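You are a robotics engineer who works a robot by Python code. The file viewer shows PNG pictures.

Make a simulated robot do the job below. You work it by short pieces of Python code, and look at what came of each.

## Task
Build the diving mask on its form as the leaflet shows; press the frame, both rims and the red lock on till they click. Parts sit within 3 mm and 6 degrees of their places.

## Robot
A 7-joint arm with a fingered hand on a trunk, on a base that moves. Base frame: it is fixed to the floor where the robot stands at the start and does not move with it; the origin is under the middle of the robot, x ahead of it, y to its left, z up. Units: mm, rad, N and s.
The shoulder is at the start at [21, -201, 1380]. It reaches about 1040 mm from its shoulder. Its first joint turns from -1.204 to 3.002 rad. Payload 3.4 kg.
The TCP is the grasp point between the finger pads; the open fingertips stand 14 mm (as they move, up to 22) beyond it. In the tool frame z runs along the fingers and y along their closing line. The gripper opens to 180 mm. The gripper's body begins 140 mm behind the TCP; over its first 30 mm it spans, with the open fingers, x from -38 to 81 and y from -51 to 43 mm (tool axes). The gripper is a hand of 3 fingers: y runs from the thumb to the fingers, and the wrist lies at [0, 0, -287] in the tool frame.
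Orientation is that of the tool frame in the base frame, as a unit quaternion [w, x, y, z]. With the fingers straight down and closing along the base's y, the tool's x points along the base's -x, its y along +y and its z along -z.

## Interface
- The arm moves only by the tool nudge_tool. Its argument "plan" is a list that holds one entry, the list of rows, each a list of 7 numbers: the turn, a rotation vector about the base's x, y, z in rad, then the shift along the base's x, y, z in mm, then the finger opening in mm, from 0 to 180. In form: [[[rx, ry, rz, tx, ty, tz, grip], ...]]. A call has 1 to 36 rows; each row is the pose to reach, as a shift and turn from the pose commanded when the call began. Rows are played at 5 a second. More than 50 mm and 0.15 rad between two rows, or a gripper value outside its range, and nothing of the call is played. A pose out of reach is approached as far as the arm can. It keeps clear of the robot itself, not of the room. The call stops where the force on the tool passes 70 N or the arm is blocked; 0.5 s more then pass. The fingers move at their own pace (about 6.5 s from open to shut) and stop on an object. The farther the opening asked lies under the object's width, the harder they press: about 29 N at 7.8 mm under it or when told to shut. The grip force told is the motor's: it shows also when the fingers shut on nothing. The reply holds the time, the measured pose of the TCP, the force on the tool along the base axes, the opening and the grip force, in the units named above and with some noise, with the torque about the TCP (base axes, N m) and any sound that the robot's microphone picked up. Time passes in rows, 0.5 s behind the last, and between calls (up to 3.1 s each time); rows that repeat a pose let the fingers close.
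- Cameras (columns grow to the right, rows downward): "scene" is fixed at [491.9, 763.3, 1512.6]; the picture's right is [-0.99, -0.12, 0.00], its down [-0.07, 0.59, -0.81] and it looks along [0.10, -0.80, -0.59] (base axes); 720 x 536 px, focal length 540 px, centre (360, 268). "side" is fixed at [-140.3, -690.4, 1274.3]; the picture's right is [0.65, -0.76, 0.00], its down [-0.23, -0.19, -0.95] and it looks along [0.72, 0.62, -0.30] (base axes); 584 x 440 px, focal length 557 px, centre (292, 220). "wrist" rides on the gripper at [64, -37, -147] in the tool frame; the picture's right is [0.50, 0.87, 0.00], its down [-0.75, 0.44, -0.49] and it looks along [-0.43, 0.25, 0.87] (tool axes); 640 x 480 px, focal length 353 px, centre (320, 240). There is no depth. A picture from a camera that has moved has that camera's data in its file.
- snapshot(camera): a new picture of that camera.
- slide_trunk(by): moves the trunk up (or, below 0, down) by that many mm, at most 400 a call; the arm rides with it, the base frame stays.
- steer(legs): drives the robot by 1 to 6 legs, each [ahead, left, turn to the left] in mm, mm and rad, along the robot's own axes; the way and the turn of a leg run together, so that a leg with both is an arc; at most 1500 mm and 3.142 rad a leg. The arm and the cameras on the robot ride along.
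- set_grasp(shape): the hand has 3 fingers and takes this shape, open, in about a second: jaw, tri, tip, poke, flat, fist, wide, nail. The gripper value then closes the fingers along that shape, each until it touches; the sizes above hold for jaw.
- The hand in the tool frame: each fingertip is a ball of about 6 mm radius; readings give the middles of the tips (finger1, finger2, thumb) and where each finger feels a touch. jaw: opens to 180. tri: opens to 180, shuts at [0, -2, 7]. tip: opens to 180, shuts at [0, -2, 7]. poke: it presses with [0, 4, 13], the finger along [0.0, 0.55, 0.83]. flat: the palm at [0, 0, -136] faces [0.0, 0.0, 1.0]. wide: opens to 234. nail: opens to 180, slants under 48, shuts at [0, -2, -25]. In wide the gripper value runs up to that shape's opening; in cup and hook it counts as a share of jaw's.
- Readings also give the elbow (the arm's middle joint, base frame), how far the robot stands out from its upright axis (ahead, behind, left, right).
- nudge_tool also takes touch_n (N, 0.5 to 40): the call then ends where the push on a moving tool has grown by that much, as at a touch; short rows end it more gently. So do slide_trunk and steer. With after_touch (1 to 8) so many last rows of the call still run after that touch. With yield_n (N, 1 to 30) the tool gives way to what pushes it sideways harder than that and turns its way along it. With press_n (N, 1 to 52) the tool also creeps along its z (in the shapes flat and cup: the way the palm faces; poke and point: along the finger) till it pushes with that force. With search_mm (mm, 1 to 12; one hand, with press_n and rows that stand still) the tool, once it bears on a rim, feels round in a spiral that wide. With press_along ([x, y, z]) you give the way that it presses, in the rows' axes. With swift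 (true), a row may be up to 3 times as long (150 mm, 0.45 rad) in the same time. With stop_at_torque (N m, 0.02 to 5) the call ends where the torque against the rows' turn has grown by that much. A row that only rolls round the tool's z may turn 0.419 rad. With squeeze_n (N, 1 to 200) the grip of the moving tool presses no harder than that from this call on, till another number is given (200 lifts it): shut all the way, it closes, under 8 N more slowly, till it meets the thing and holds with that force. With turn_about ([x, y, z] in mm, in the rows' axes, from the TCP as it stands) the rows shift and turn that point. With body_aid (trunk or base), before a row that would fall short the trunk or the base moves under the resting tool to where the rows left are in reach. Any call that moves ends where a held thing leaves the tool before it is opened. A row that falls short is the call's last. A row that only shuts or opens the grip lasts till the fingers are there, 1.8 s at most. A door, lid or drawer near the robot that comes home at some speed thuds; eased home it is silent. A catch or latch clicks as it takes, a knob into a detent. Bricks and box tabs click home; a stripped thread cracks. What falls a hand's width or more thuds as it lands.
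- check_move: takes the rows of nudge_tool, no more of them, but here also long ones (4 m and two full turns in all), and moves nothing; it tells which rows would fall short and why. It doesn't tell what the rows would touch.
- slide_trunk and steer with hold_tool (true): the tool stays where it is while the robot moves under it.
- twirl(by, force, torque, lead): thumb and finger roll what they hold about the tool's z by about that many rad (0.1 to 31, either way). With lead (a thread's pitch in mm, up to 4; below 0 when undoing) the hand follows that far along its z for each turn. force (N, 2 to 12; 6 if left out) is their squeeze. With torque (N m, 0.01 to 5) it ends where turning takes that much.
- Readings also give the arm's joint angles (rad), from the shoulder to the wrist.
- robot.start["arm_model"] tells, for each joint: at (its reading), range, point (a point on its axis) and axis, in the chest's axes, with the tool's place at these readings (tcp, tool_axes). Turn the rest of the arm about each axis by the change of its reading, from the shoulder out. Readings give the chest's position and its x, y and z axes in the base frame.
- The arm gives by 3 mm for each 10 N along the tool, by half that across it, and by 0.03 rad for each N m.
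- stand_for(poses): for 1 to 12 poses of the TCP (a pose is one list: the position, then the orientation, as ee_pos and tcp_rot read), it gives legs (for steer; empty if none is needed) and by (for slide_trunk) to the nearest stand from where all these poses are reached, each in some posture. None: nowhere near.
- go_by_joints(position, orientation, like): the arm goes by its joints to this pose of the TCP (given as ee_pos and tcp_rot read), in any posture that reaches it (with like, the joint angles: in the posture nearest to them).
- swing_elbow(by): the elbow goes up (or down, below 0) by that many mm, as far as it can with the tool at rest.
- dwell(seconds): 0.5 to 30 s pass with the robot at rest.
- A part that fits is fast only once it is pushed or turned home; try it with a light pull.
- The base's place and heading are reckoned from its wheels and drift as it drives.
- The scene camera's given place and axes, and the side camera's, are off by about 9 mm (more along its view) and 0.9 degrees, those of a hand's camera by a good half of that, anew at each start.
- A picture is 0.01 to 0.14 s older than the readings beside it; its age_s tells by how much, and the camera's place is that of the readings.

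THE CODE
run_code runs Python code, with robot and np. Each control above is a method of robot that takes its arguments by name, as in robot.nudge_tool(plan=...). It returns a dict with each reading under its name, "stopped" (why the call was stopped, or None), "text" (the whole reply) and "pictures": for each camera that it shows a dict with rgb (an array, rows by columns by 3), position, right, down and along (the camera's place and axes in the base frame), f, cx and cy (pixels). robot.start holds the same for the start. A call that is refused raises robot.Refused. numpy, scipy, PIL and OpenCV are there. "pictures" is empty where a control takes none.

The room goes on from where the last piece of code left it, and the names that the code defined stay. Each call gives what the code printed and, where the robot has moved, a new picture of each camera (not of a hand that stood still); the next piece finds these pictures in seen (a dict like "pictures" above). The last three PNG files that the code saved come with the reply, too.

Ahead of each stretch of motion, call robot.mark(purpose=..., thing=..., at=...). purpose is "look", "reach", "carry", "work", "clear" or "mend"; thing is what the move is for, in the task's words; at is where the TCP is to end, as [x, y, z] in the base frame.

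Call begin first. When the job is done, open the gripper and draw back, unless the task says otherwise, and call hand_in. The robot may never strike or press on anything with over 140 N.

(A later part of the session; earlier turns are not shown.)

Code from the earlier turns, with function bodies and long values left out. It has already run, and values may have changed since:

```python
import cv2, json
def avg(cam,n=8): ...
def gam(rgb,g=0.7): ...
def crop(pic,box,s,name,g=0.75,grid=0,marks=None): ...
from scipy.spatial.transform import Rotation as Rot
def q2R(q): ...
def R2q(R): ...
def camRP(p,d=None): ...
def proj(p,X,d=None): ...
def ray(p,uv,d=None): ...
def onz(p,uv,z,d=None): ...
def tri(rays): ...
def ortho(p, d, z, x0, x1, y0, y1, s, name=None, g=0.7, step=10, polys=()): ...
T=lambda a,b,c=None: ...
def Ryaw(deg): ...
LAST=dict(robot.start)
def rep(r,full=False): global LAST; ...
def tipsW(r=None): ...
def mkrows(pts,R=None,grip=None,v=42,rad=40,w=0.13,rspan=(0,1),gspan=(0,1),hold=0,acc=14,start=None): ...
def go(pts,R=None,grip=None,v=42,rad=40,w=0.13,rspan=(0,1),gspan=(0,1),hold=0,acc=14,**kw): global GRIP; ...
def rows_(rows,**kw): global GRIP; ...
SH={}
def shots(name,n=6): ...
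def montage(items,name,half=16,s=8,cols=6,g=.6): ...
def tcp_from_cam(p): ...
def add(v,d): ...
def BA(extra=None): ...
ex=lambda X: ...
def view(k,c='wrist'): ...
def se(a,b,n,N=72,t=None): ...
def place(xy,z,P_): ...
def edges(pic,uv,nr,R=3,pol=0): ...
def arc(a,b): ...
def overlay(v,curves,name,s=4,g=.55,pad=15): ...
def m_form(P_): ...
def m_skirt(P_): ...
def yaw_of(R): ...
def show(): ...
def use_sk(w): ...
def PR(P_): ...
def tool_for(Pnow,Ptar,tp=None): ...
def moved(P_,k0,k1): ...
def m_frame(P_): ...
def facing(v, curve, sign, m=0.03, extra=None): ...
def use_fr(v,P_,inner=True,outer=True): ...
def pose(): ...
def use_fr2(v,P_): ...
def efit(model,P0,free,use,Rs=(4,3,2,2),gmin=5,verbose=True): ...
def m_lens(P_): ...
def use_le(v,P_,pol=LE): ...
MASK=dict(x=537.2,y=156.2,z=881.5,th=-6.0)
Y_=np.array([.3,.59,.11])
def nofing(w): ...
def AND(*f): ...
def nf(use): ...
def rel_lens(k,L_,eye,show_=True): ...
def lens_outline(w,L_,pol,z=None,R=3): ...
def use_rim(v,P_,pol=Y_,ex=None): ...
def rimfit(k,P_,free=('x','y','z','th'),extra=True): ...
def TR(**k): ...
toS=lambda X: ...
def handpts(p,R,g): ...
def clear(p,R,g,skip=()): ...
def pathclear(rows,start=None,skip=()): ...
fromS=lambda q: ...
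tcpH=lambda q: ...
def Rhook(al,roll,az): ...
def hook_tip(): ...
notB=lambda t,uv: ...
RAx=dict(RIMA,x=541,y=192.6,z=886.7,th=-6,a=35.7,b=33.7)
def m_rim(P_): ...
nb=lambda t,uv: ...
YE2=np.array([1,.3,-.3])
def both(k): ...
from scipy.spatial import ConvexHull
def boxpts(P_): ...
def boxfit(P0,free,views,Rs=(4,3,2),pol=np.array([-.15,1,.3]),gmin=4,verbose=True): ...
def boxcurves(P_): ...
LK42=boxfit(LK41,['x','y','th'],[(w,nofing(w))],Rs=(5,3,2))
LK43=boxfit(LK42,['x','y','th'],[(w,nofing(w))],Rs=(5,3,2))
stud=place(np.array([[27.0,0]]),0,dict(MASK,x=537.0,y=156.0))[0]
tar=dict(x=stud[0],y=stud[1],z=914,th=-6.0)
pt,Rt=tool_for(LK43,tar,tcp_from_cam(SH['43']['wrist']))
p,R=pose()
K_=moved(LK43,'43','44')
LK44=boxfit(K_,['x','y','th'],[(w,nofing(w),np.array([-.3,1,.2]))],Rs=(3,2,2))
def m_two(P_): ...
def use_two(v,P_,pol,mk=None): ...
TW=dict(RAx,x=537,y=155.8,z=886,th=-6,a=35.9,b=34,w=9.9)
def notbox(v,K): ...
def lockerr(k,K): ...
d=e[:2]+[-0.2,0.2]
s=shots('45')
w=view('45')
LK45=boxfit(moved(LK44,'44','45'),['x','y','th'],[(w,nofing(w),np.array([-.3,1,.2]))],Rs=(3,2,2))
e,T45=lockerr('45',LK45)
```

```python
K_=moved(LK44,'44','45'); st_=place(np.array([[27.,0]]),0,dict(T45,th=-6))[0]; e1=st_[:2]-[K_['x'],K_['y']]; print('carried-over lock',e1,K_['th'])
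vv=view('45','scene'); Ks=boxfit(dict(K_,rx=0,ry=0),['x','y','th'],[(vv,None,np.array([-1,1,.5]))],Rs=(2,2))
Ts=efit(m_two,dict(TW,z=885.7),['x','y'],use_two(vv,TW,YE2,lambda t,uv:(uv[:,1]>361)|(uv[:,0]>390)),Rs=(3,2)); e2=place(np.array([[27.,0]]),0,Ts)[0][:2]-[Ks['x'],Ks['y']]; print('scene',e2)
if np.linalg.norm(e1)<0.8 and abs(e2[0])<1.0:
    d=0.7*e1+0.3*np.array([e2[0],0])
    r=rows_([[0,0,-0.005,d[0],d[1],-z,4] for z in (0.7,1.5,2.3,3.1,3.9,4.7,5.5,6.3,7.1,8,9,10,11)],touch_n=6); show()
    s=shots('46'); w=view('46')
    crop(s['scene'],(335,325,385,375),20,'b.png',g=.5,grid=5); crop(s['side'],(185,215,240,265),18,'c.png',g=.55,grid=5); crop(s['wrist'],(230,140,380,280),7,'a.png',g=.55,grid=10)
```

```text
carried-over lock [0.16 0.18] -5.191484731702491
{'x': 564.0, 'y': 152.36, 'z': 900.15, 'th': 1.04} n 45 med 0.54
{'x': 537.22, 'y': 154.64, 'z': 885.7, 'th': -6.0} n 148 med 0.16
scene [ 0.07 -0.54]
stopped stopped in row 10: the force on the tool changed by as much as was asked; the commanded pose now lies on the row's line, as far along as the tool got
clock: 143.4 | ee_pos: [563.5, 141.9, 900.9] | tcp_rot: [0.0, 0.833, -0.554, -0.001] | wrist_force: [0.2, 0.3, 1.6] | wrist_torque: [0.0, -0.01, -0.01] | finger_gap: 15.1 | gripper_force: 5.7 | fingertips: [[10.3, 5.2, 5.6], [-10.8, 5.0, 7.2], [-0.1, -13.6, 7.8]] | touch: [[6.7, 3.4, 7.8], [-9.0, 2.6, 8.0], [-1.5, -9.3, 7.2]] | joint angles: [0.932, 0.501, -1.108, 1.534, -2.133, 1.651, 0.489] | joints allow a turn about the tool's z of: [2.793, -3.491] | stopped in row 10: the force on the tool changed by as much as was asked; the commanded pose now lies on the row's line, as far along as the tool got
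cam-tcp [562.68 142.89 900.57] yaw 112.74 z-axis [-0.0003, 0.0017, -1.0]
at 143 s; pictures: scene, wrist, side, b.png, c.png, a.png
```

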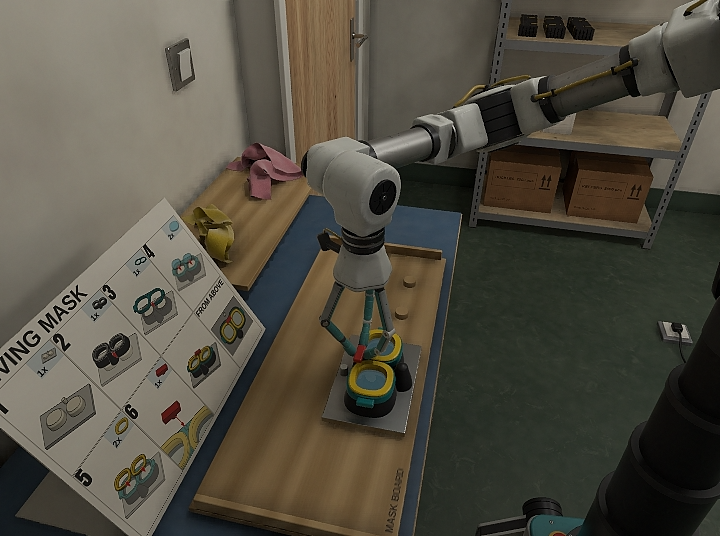

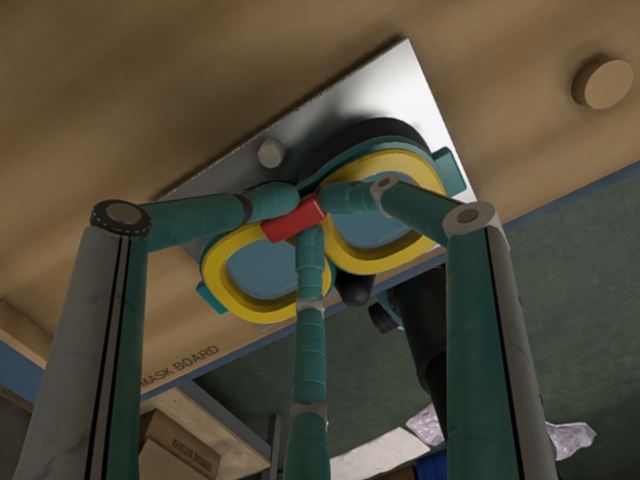

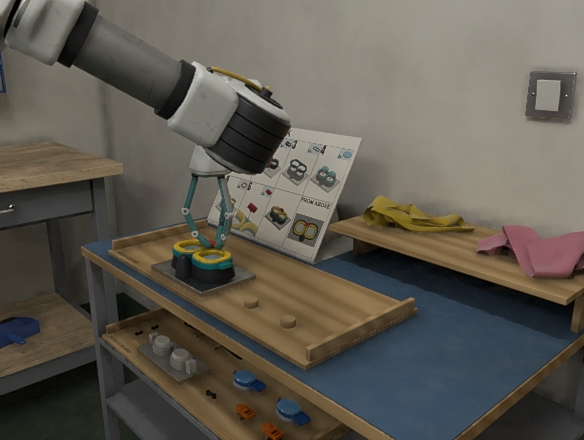

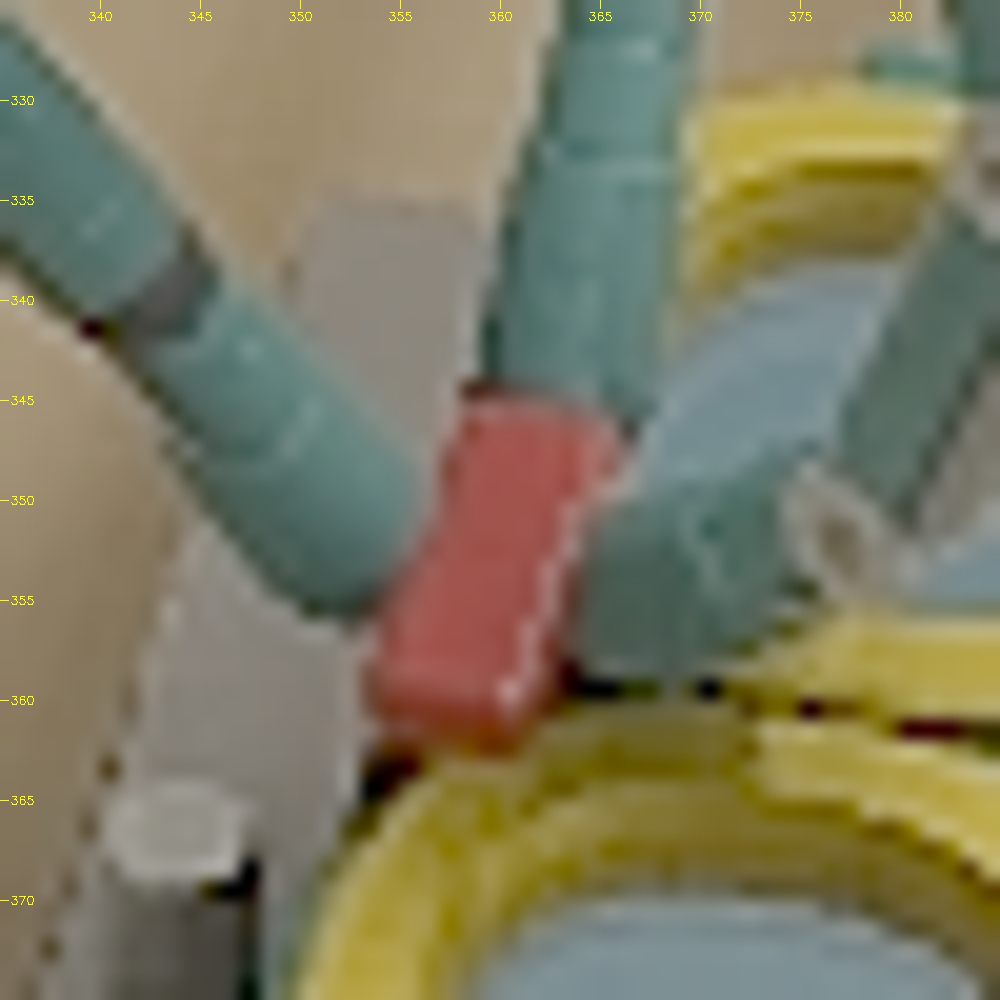

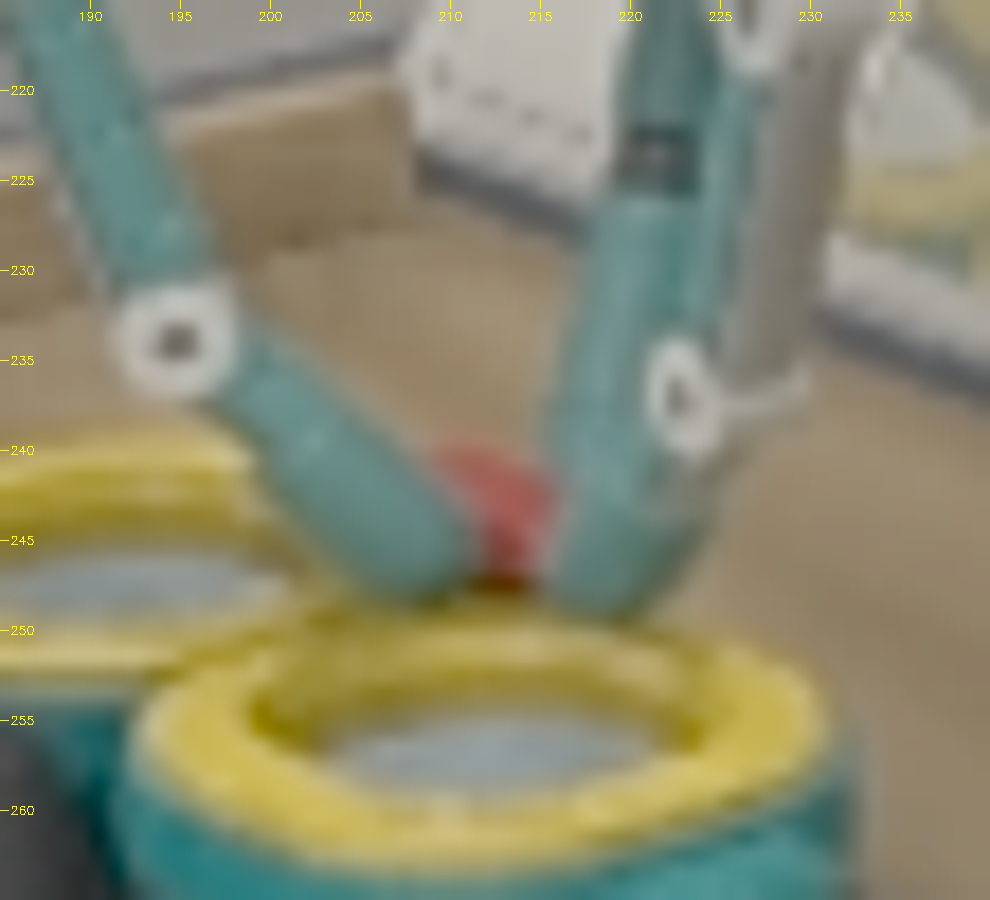

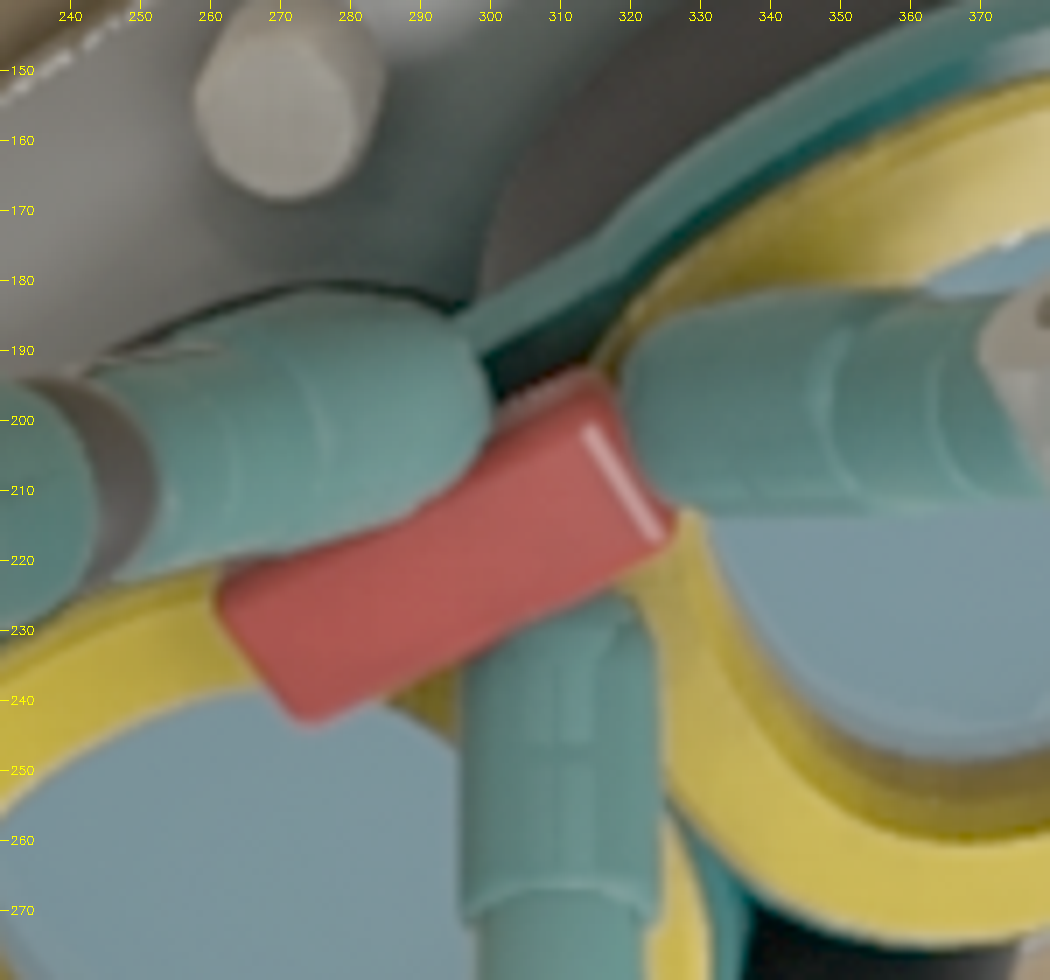

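```python
def edge_angle(w,a,b,z,pol,R=3):
    a,b=np.array(a,float),np.array(b,float); t=np.linspace(0,1,int(np.linalg.norm(b-a))); q=a+t[:,None]*(b-a); n=np.array([-(b-a)[1],(b-a)[0]]); n/=np.linalg.norm(n)
    e,g=edges(w[0],q,np.tile(n,(len(q),1)),R,pol); X=np.array([onz(w[0],u,z,w[1]) for u in e[g>4]])[:,:2]
    W=np.ones(len(X))
    for i in range(5): k=np.polyfit(X[:,1],X[:,0],1,w=W); W=1/np.sqrt(1+((np.polyval(k,X[:,1])-X[:,0])/.1)**2)
    return round(-np.degrees(np.arctan(k[0])),2),len(X),round(np.std(np.polyval(k,X[:,1])-X[:,0]),2)
for k in ('43','44','45','46'):
    print(k,edge_angle(view(k),(279,242.5),(323,220),tcp_from_cam(SH[k]['wrist'])[0][2]-5,np.array([-1,1,0])),round(yaw_of(tcp_from_cam(SH[k]['wrist'])[1]),2))
K_=moved(LK44,'44','46'); e,T46=lockerr('46',K_)
ortho(w[0],w[1],895.5,540,590,120,185,16,'a.png',polys=[boxcurves(dict(K_,th=-6))[0]],g=.6,step=5)
```

```text
43 (np.float64(-22.83), 49, np.float64(0.21)) 97.42
44 (np.float64(-7.05), 49, np.float64(0.19)) 113.74
45 (np.float64(-7.49), 49, np.float64(0.2)) 113.2
46 (np.float64(-8.6), 49, np.float64(0.19)) 112.73
{'x': 537.39, 'y': 156.6, 'z': 884.94, 'th': -5.73} n 148 med 0.2
stud [564.24 153.77 884.94] stud-lock [  1.     0.69 -11.19]
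at 143 s; pictures: a.png
```

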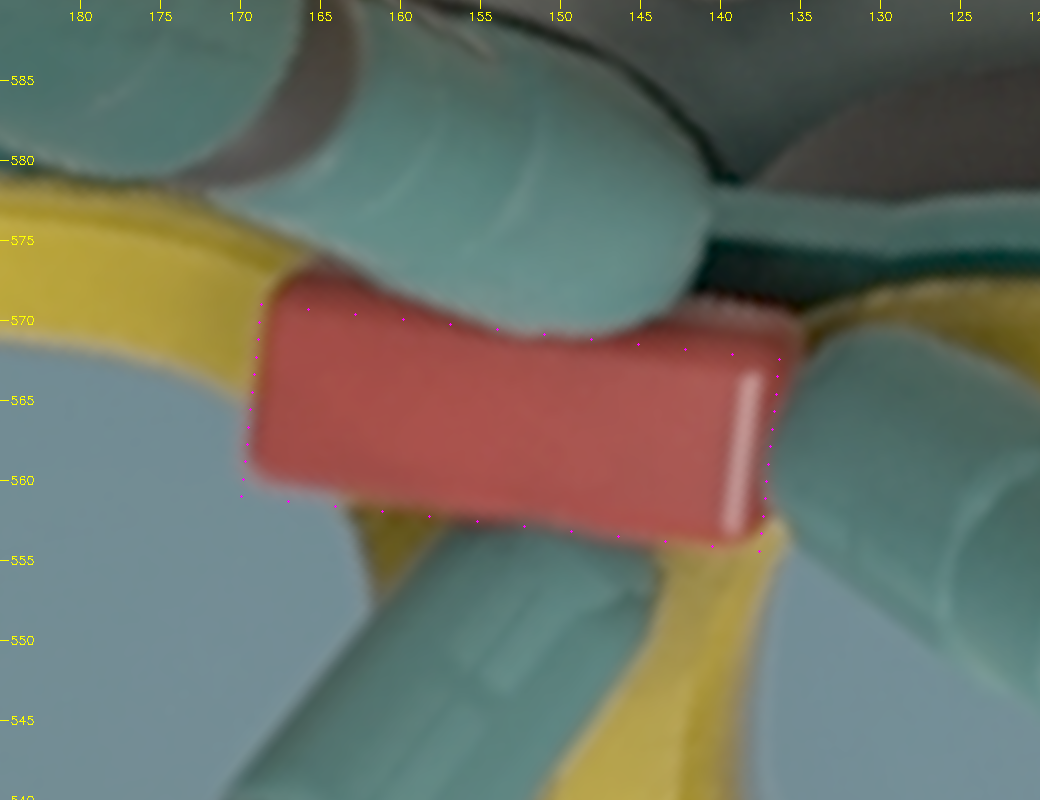

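```python
r=rows_([[0,0,0.035,0.2,0.1,0,4],[0,0,0.035,0.2,0.1,0,4],[0,0,0.035,0.2,0.1,0.8,26]],turn_about=[1.0,10.0,0]); show()
s=shots('47'); w=view('47')
LK47=boxfit(dict(K_,rx=0,ry=0,x=563.8,y=153.3,z=895.5,th=-6.5),['x','y','th'],[(w,nofing(w),np.array([-1,1,0]))],Rs=(3,2,2)); e,T47=lockerr('47',LK47)
crop(s['scene'],(335,325,385,375),20,'b.png',g=.5,grid=5); crop(s['side'],(185,215,240,265),18,'c.png',g=.55,grid=5)
ortho(w[0],w[1],895.5,540,590,120,185,16,'a.png',polys=[boxcurves(dict(LK47,th=-6))[0]],g=.6,step=5);
```

```text
stopped None
clock: 144.9 | ee_pos: [562.4, 142.6, 901.7] | tcp_rot: [0.0, 0.842, -0.539, 0.0] | wrist_force: [0.8, -0.6, 0.8] | wrist_torque: [0.0, 0.01, 0.0] | finger_gap: 25.5 | gripper_force: 0.1 | fingertips: [[15.2, 8.4, 6.8], [-16.1, 9.5, 7.2], [-0.3, -18.9, 6.4]] | touch: [-, [-13.6, 10.6, 13.8], -] | joint angles: [0.937, 0.501, -1.114, 1.529, -2.129, 1.648, 0.452] | joints allow a turn about the tool's z of: [2.967, -3.491]
cam-tcp [562.93 142.61 900.82] yaw 114.72 z-axis [-0.0005, 0.0008, -1.0]
{'x': 564.5, 'y': 151.67, 'z': 895.5, 'th': -5.93} n 140 med 0.64
{'x': 537.51, 'y': 155.3, 'z': 884.31, 'th': -5.82} n 141 med 0.16
stud [564.37 152.48 884.31] stud-lock [ -0.13   0.8  -11.19]
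at 145 s; pictures: scene, wrist, side, b.png, c.png, a.png
```

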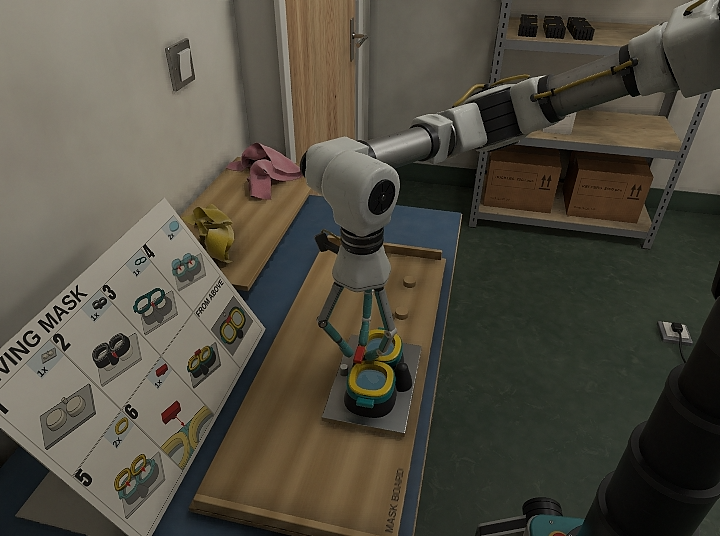

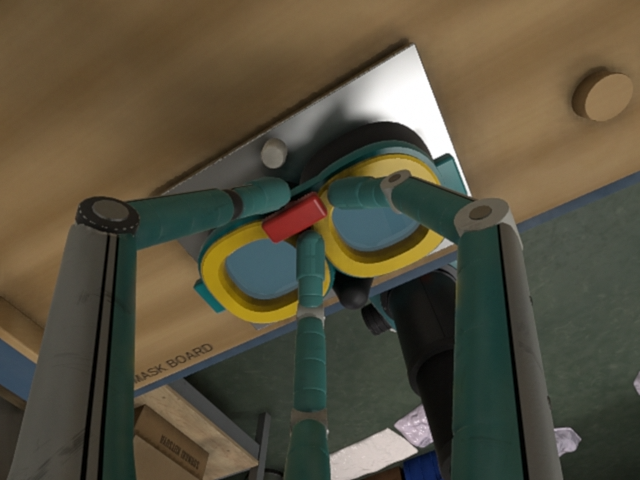

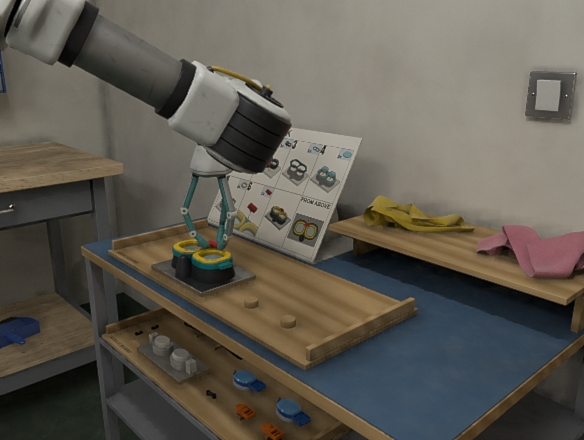

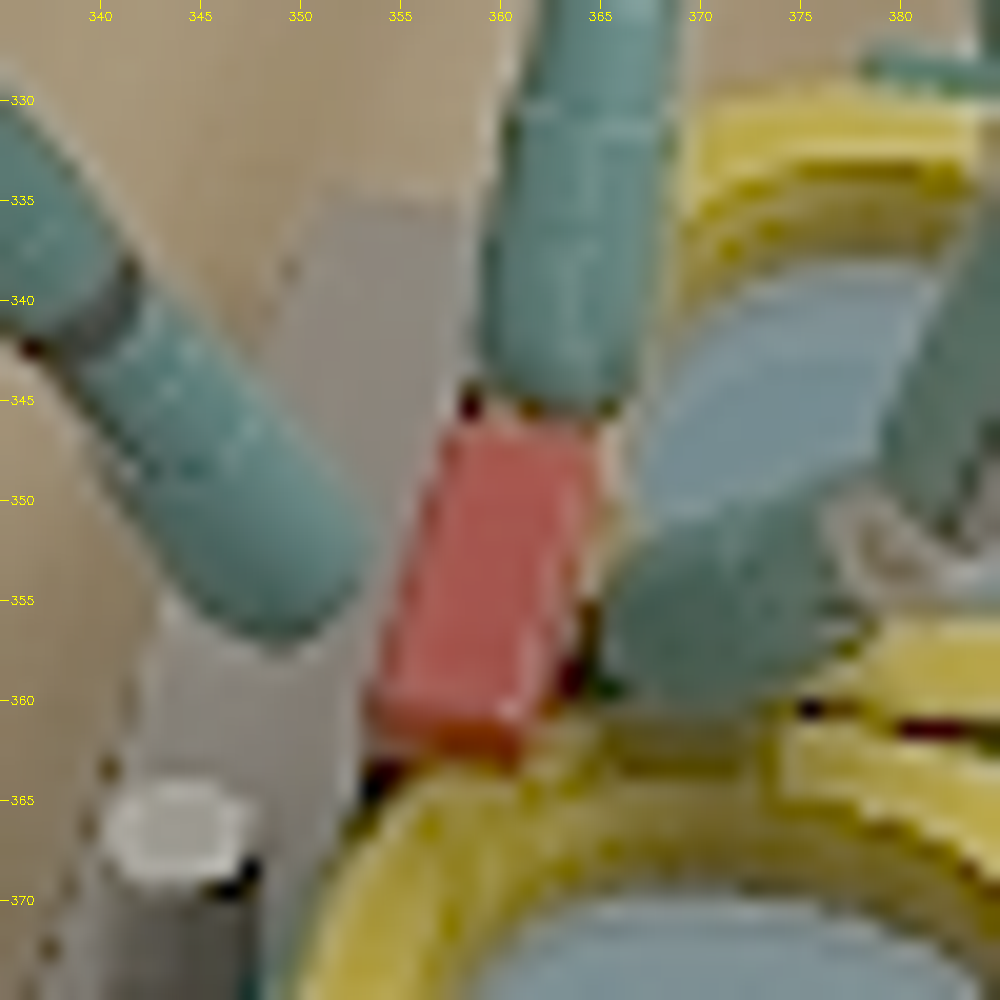

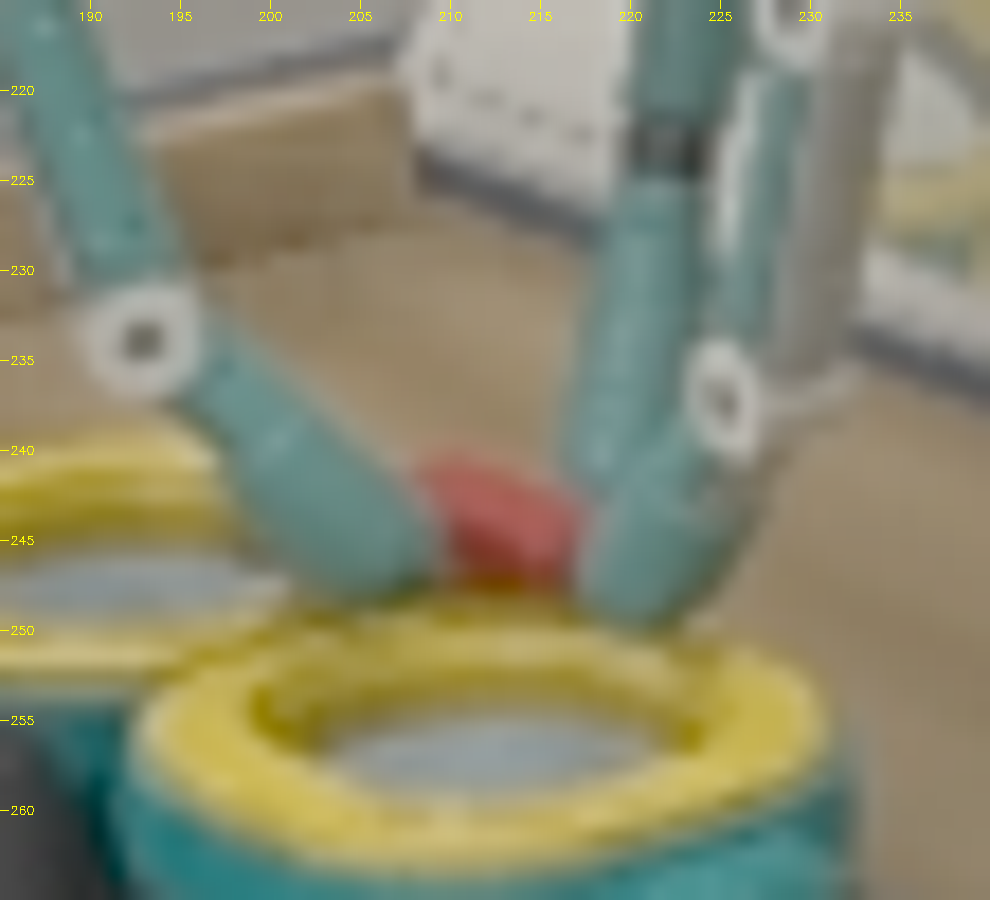

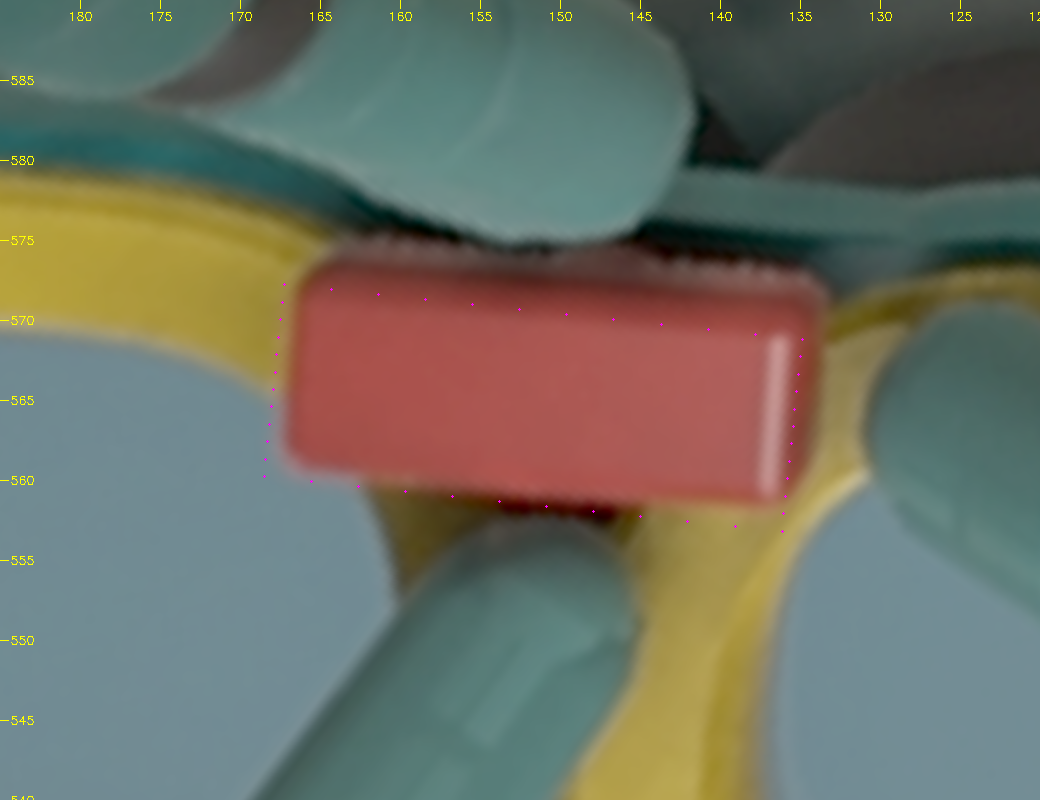

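```python
p,R=pose(); tg=p+[-0.6,10.0,12.5]
robot.mark(purpose='work',thing='red lock',at=(tg-[0,0,6]).tolist())
rows=[[0,0,0,0,0,5,26],[0,0,0,0,0.5,11,26],[0,0,-0.06,-0.1,3,14,26],[0,0,-0.19,-0.3,6,14,18],[0,0,-0.32,-0.5,9,14,10],[0,0,-0.45,-0.6,10,13.5,2],[0,0,-0.52,-0.6,10,13,0],[0,0,-0.52,-0.6,10,13,0]]
r=rows_(rows,squeeze_n=12); show()
s=shots('48'); w=view('48')
e,T48=lockerr('48',dict(LK47,z=893.5)); pc,Rc=tcp_from_cam(w[0]); st_=place(np.array([[27.,0]]),0,dict(T48,th=-6))[0]
print('tips rel. stud (v,u,z)',(pc+np.array(LAST['fingertips'])@Rc.T-st_)@Rot.from_euler('z',-6,degrees=True).as_matrix())
crop(s['scene'],(335,325,385,375),20,'b.png',g=.5,grid=5); crop(s['side'],(185,215,240,265),18,'c.png',g=.55,grid=5); crop(s['wrist'],(230,140,380,280),7,'a.png',g=.55,grid=10)
```

```text
stopped None
clock: 147.1 | ee_pos: [562.2, 153.1, 914.7] | tcp_rot: [0.002, -0.675, 0.738, 0.0] | wrist_force: [-0.7, -0.6, -0.7] | wrist_torque: [0.03, 0.01, 0.01] | finger_gap: 0.0 | gripper_force: 3.2 | fingertips: [[4.8, 3.1, 7.7], [-5.0, 2.8, 7.9], [0.4, -5.3, 7.1]] | joint angles: [0.906, 0.468, -1.042, 1.548, -2.171, 1.712, 0.972] | joints allow a turn about the tool's z of: [2.269, -4.014]
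cam-tcp [562.07 153.85 914.86] yaw 84.84 z-axis [0.0024, 0.0027, -1.0]
{'x': 537.03, 'y': 157.0, 'z': 886.57, 'th': -5.99} n 159 med 0.22
stud [563.88 154.18 886.57] stud-lock [-0.62  2.5  -6.93]
tips rel. stud (v,u,z) [[-5.   -4.61 20.74]
 [-4.83  5.2  20.57]
 [ 3.34 -0.1  21.37]]
at 147 s; pictures: scene, wrist, side, b.png, c.png, a.png
```

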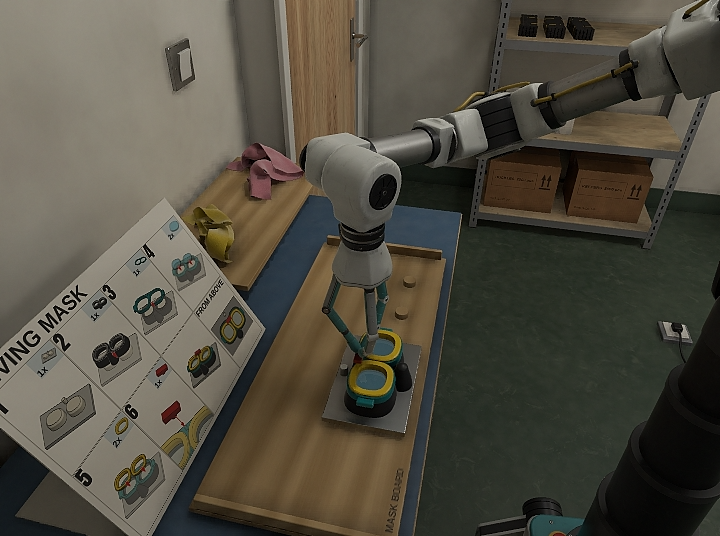

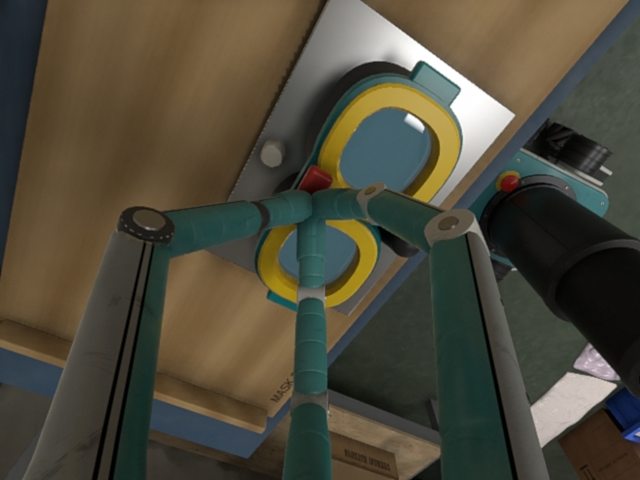

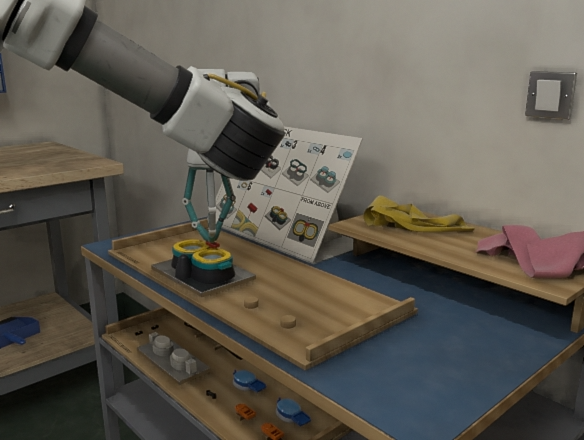

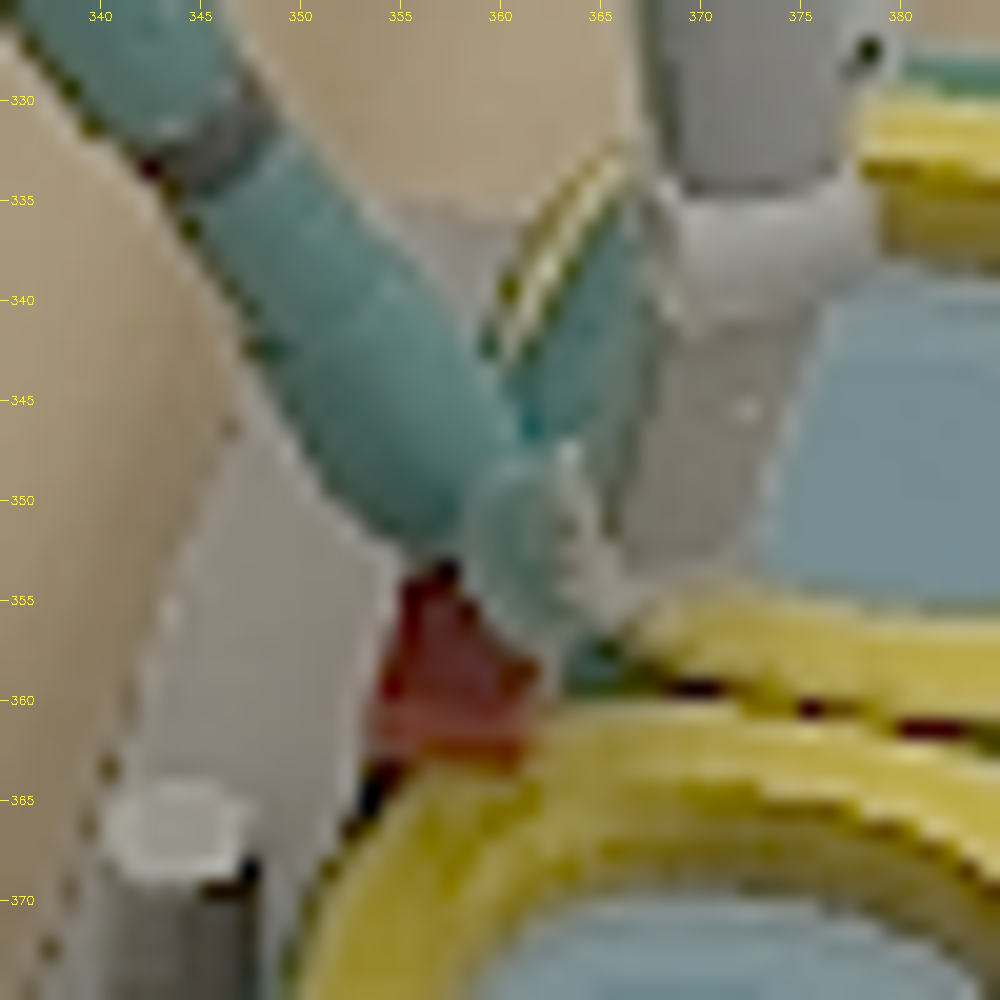

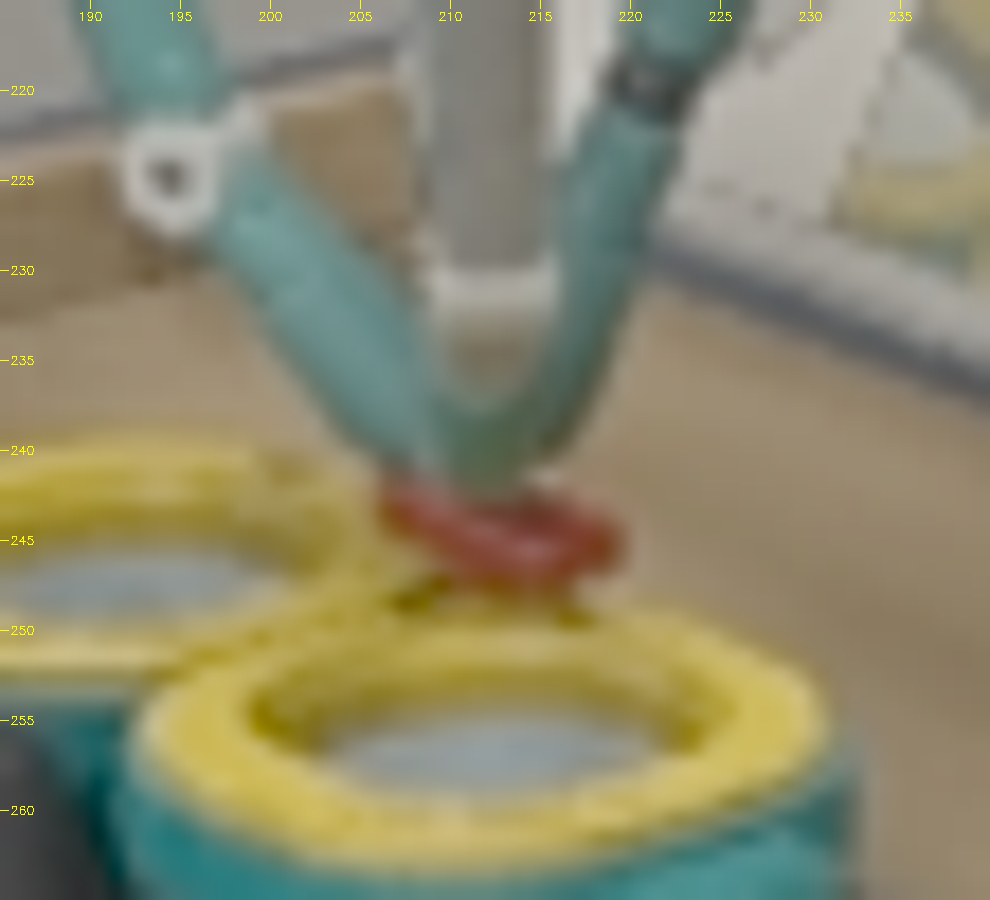

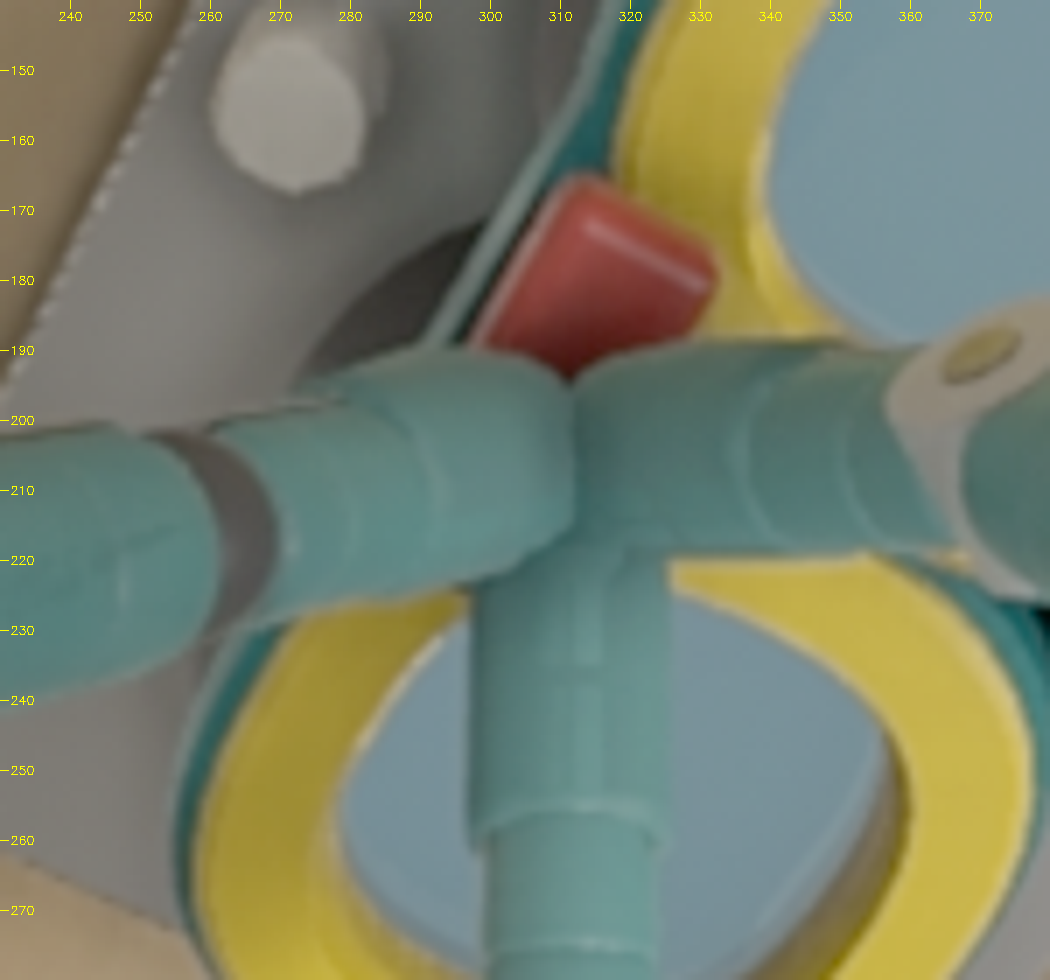

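```python
r=rows_([[0,0,0,1.1,-0.1,-d,0] for d in (1.5,3,4.5,6,7.5,9,10.5,12,13.5,15,16.5,18,19.5)],touch_n=16); show()
s=shots('49'); w=view('49')
crop(s['scene'],(335,325,385,375),20,'b.png',g=.5,grid=5); crop(s['side'],(185,215,240,265),18,'c.png',g=.55,grid=5); crop(s['wrist'],(230,140,380,280),7,'a.png',g=.55,grid=10)
```

```text
stopped stopped in row 11: the force on the tool changed by as much as was asked; the commanded pose now lies on the row's line, as far along as the tool got
clock: 149.8 | ee_pos: [563.3, 153.3, 910.0] | tcp_rot: [0.001, -0.675, 0.738, -0.001] | wrist_force: [-0.2, -0.6, 3.7] | wrist_torque: [0.0, -0.01, 0.02] | finger_gap: 0.0 | gripper_force: 11.8 | fingertips: [[3.7, 2.3, 6.4], [-4.4, 3.0, 7.2], [0.7, -3.6, 6.1]] | joint angles: [0.906, 0.463, -1.045, 1.532, -2.175, 1.705, 0.965] | joints allow a turn about the tool's z of: [2.269, -4.014] | heard: snap | stopped in row 11: the force on the tool changed by as much as was asked; the commanded pose now lies on the row's line, as far along as the tool got
cam-tcp [563.13 153.7  910.  ] yaw 84.89 z-axis [0.0028, 0.0005, -1.0]
at 150 s; pictures: scene, wrist, side, b.png, c.png, a.png
```

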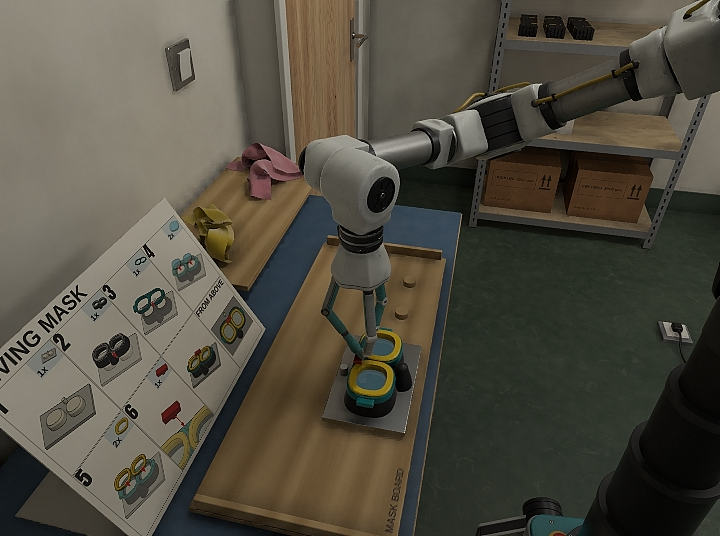

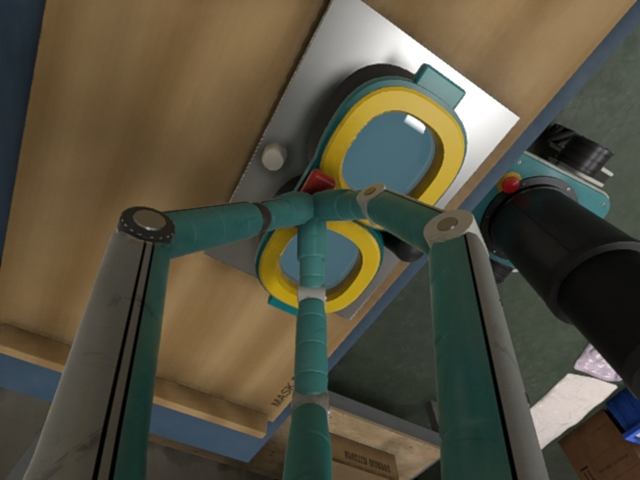

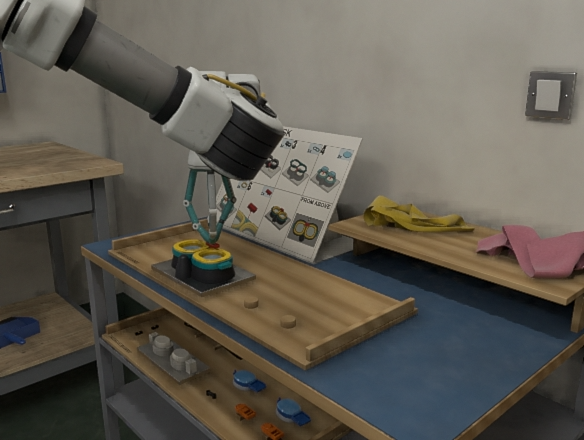

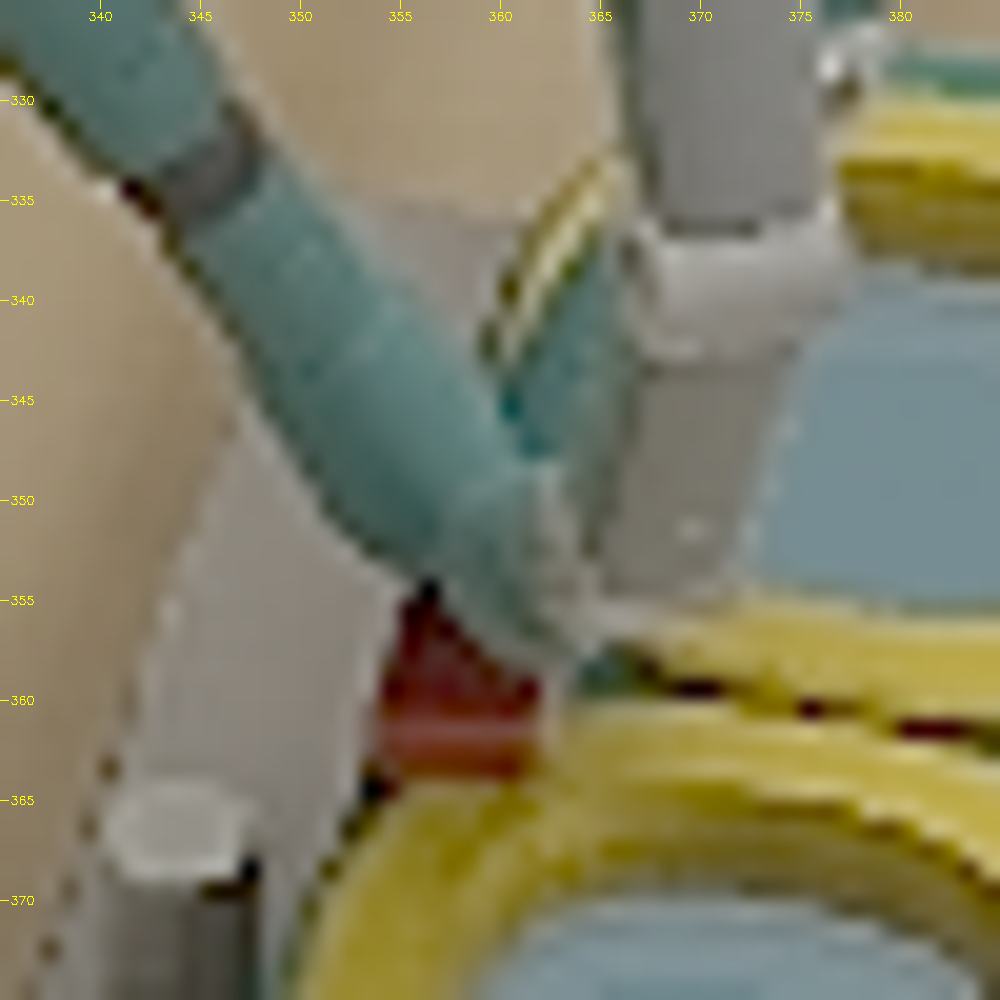

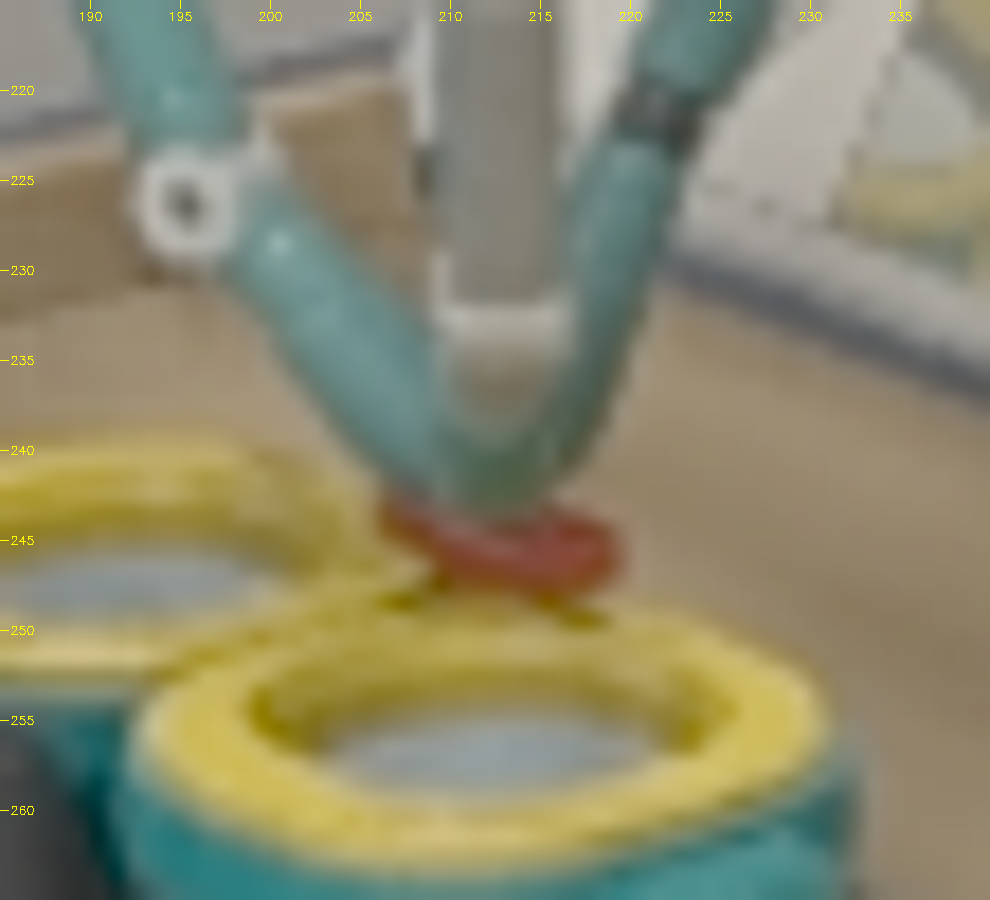

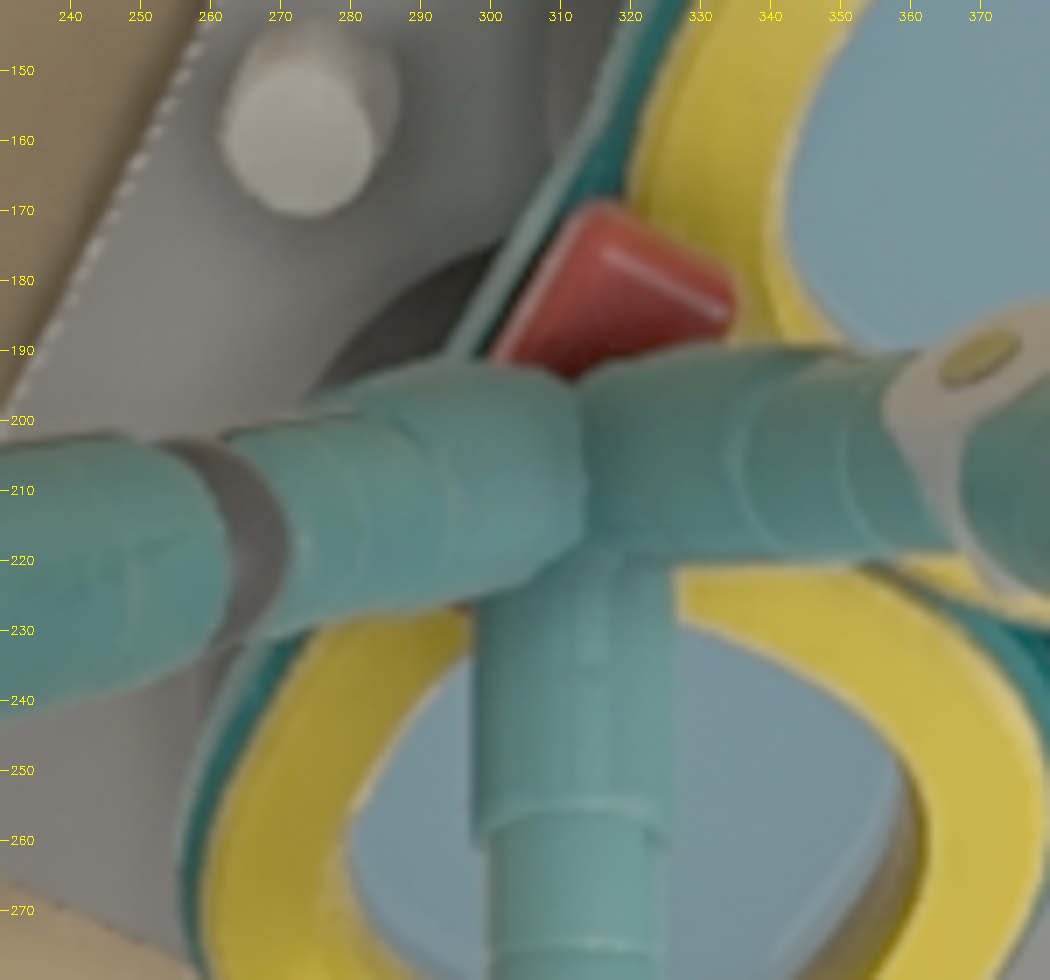

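```python
robot.mark(purpose='clear', thing='diving mask', at=[520,90,1030])
p,R=pose()
r=go([p+[0,0,60],[520,90,1030]],grip=130,gspan=(.2,1),v=15,hold=3)
show()
s=shots('50')
```

```text
rows 15 stopped None
clock: 153.1 | ee_pos: [519.3, 88.5, 1028.7] | tcp_rot: [0.002, -0.675, 0.738, 0.0] | wrist_force: [0.1, 0.4, 0.7] | mean force: [-0.29, -0.05, 0.03] | wrist_torque: [0.0, 0.02, 0.0] | finger_gap: 130.9 | gripper_force: 0.0 | fingertips: [[62.2, 35.3, 8.3], [-61.8, 35.0, 7.8], [0.6, -71.1, 7.6]] | joint angles: [1.122, 0.707, -1.131, 1.819, -1.878, 1.777, 1.101] | joints allow a turn about the tool's z of: [1.92, -4.014]
cam-tcp [ 519.24   89.07 1028.45] yaw 84.84 z-axis [0.0026, 0.0026, -1.0]
at 153 s; pictures: scene, wrist, side
```

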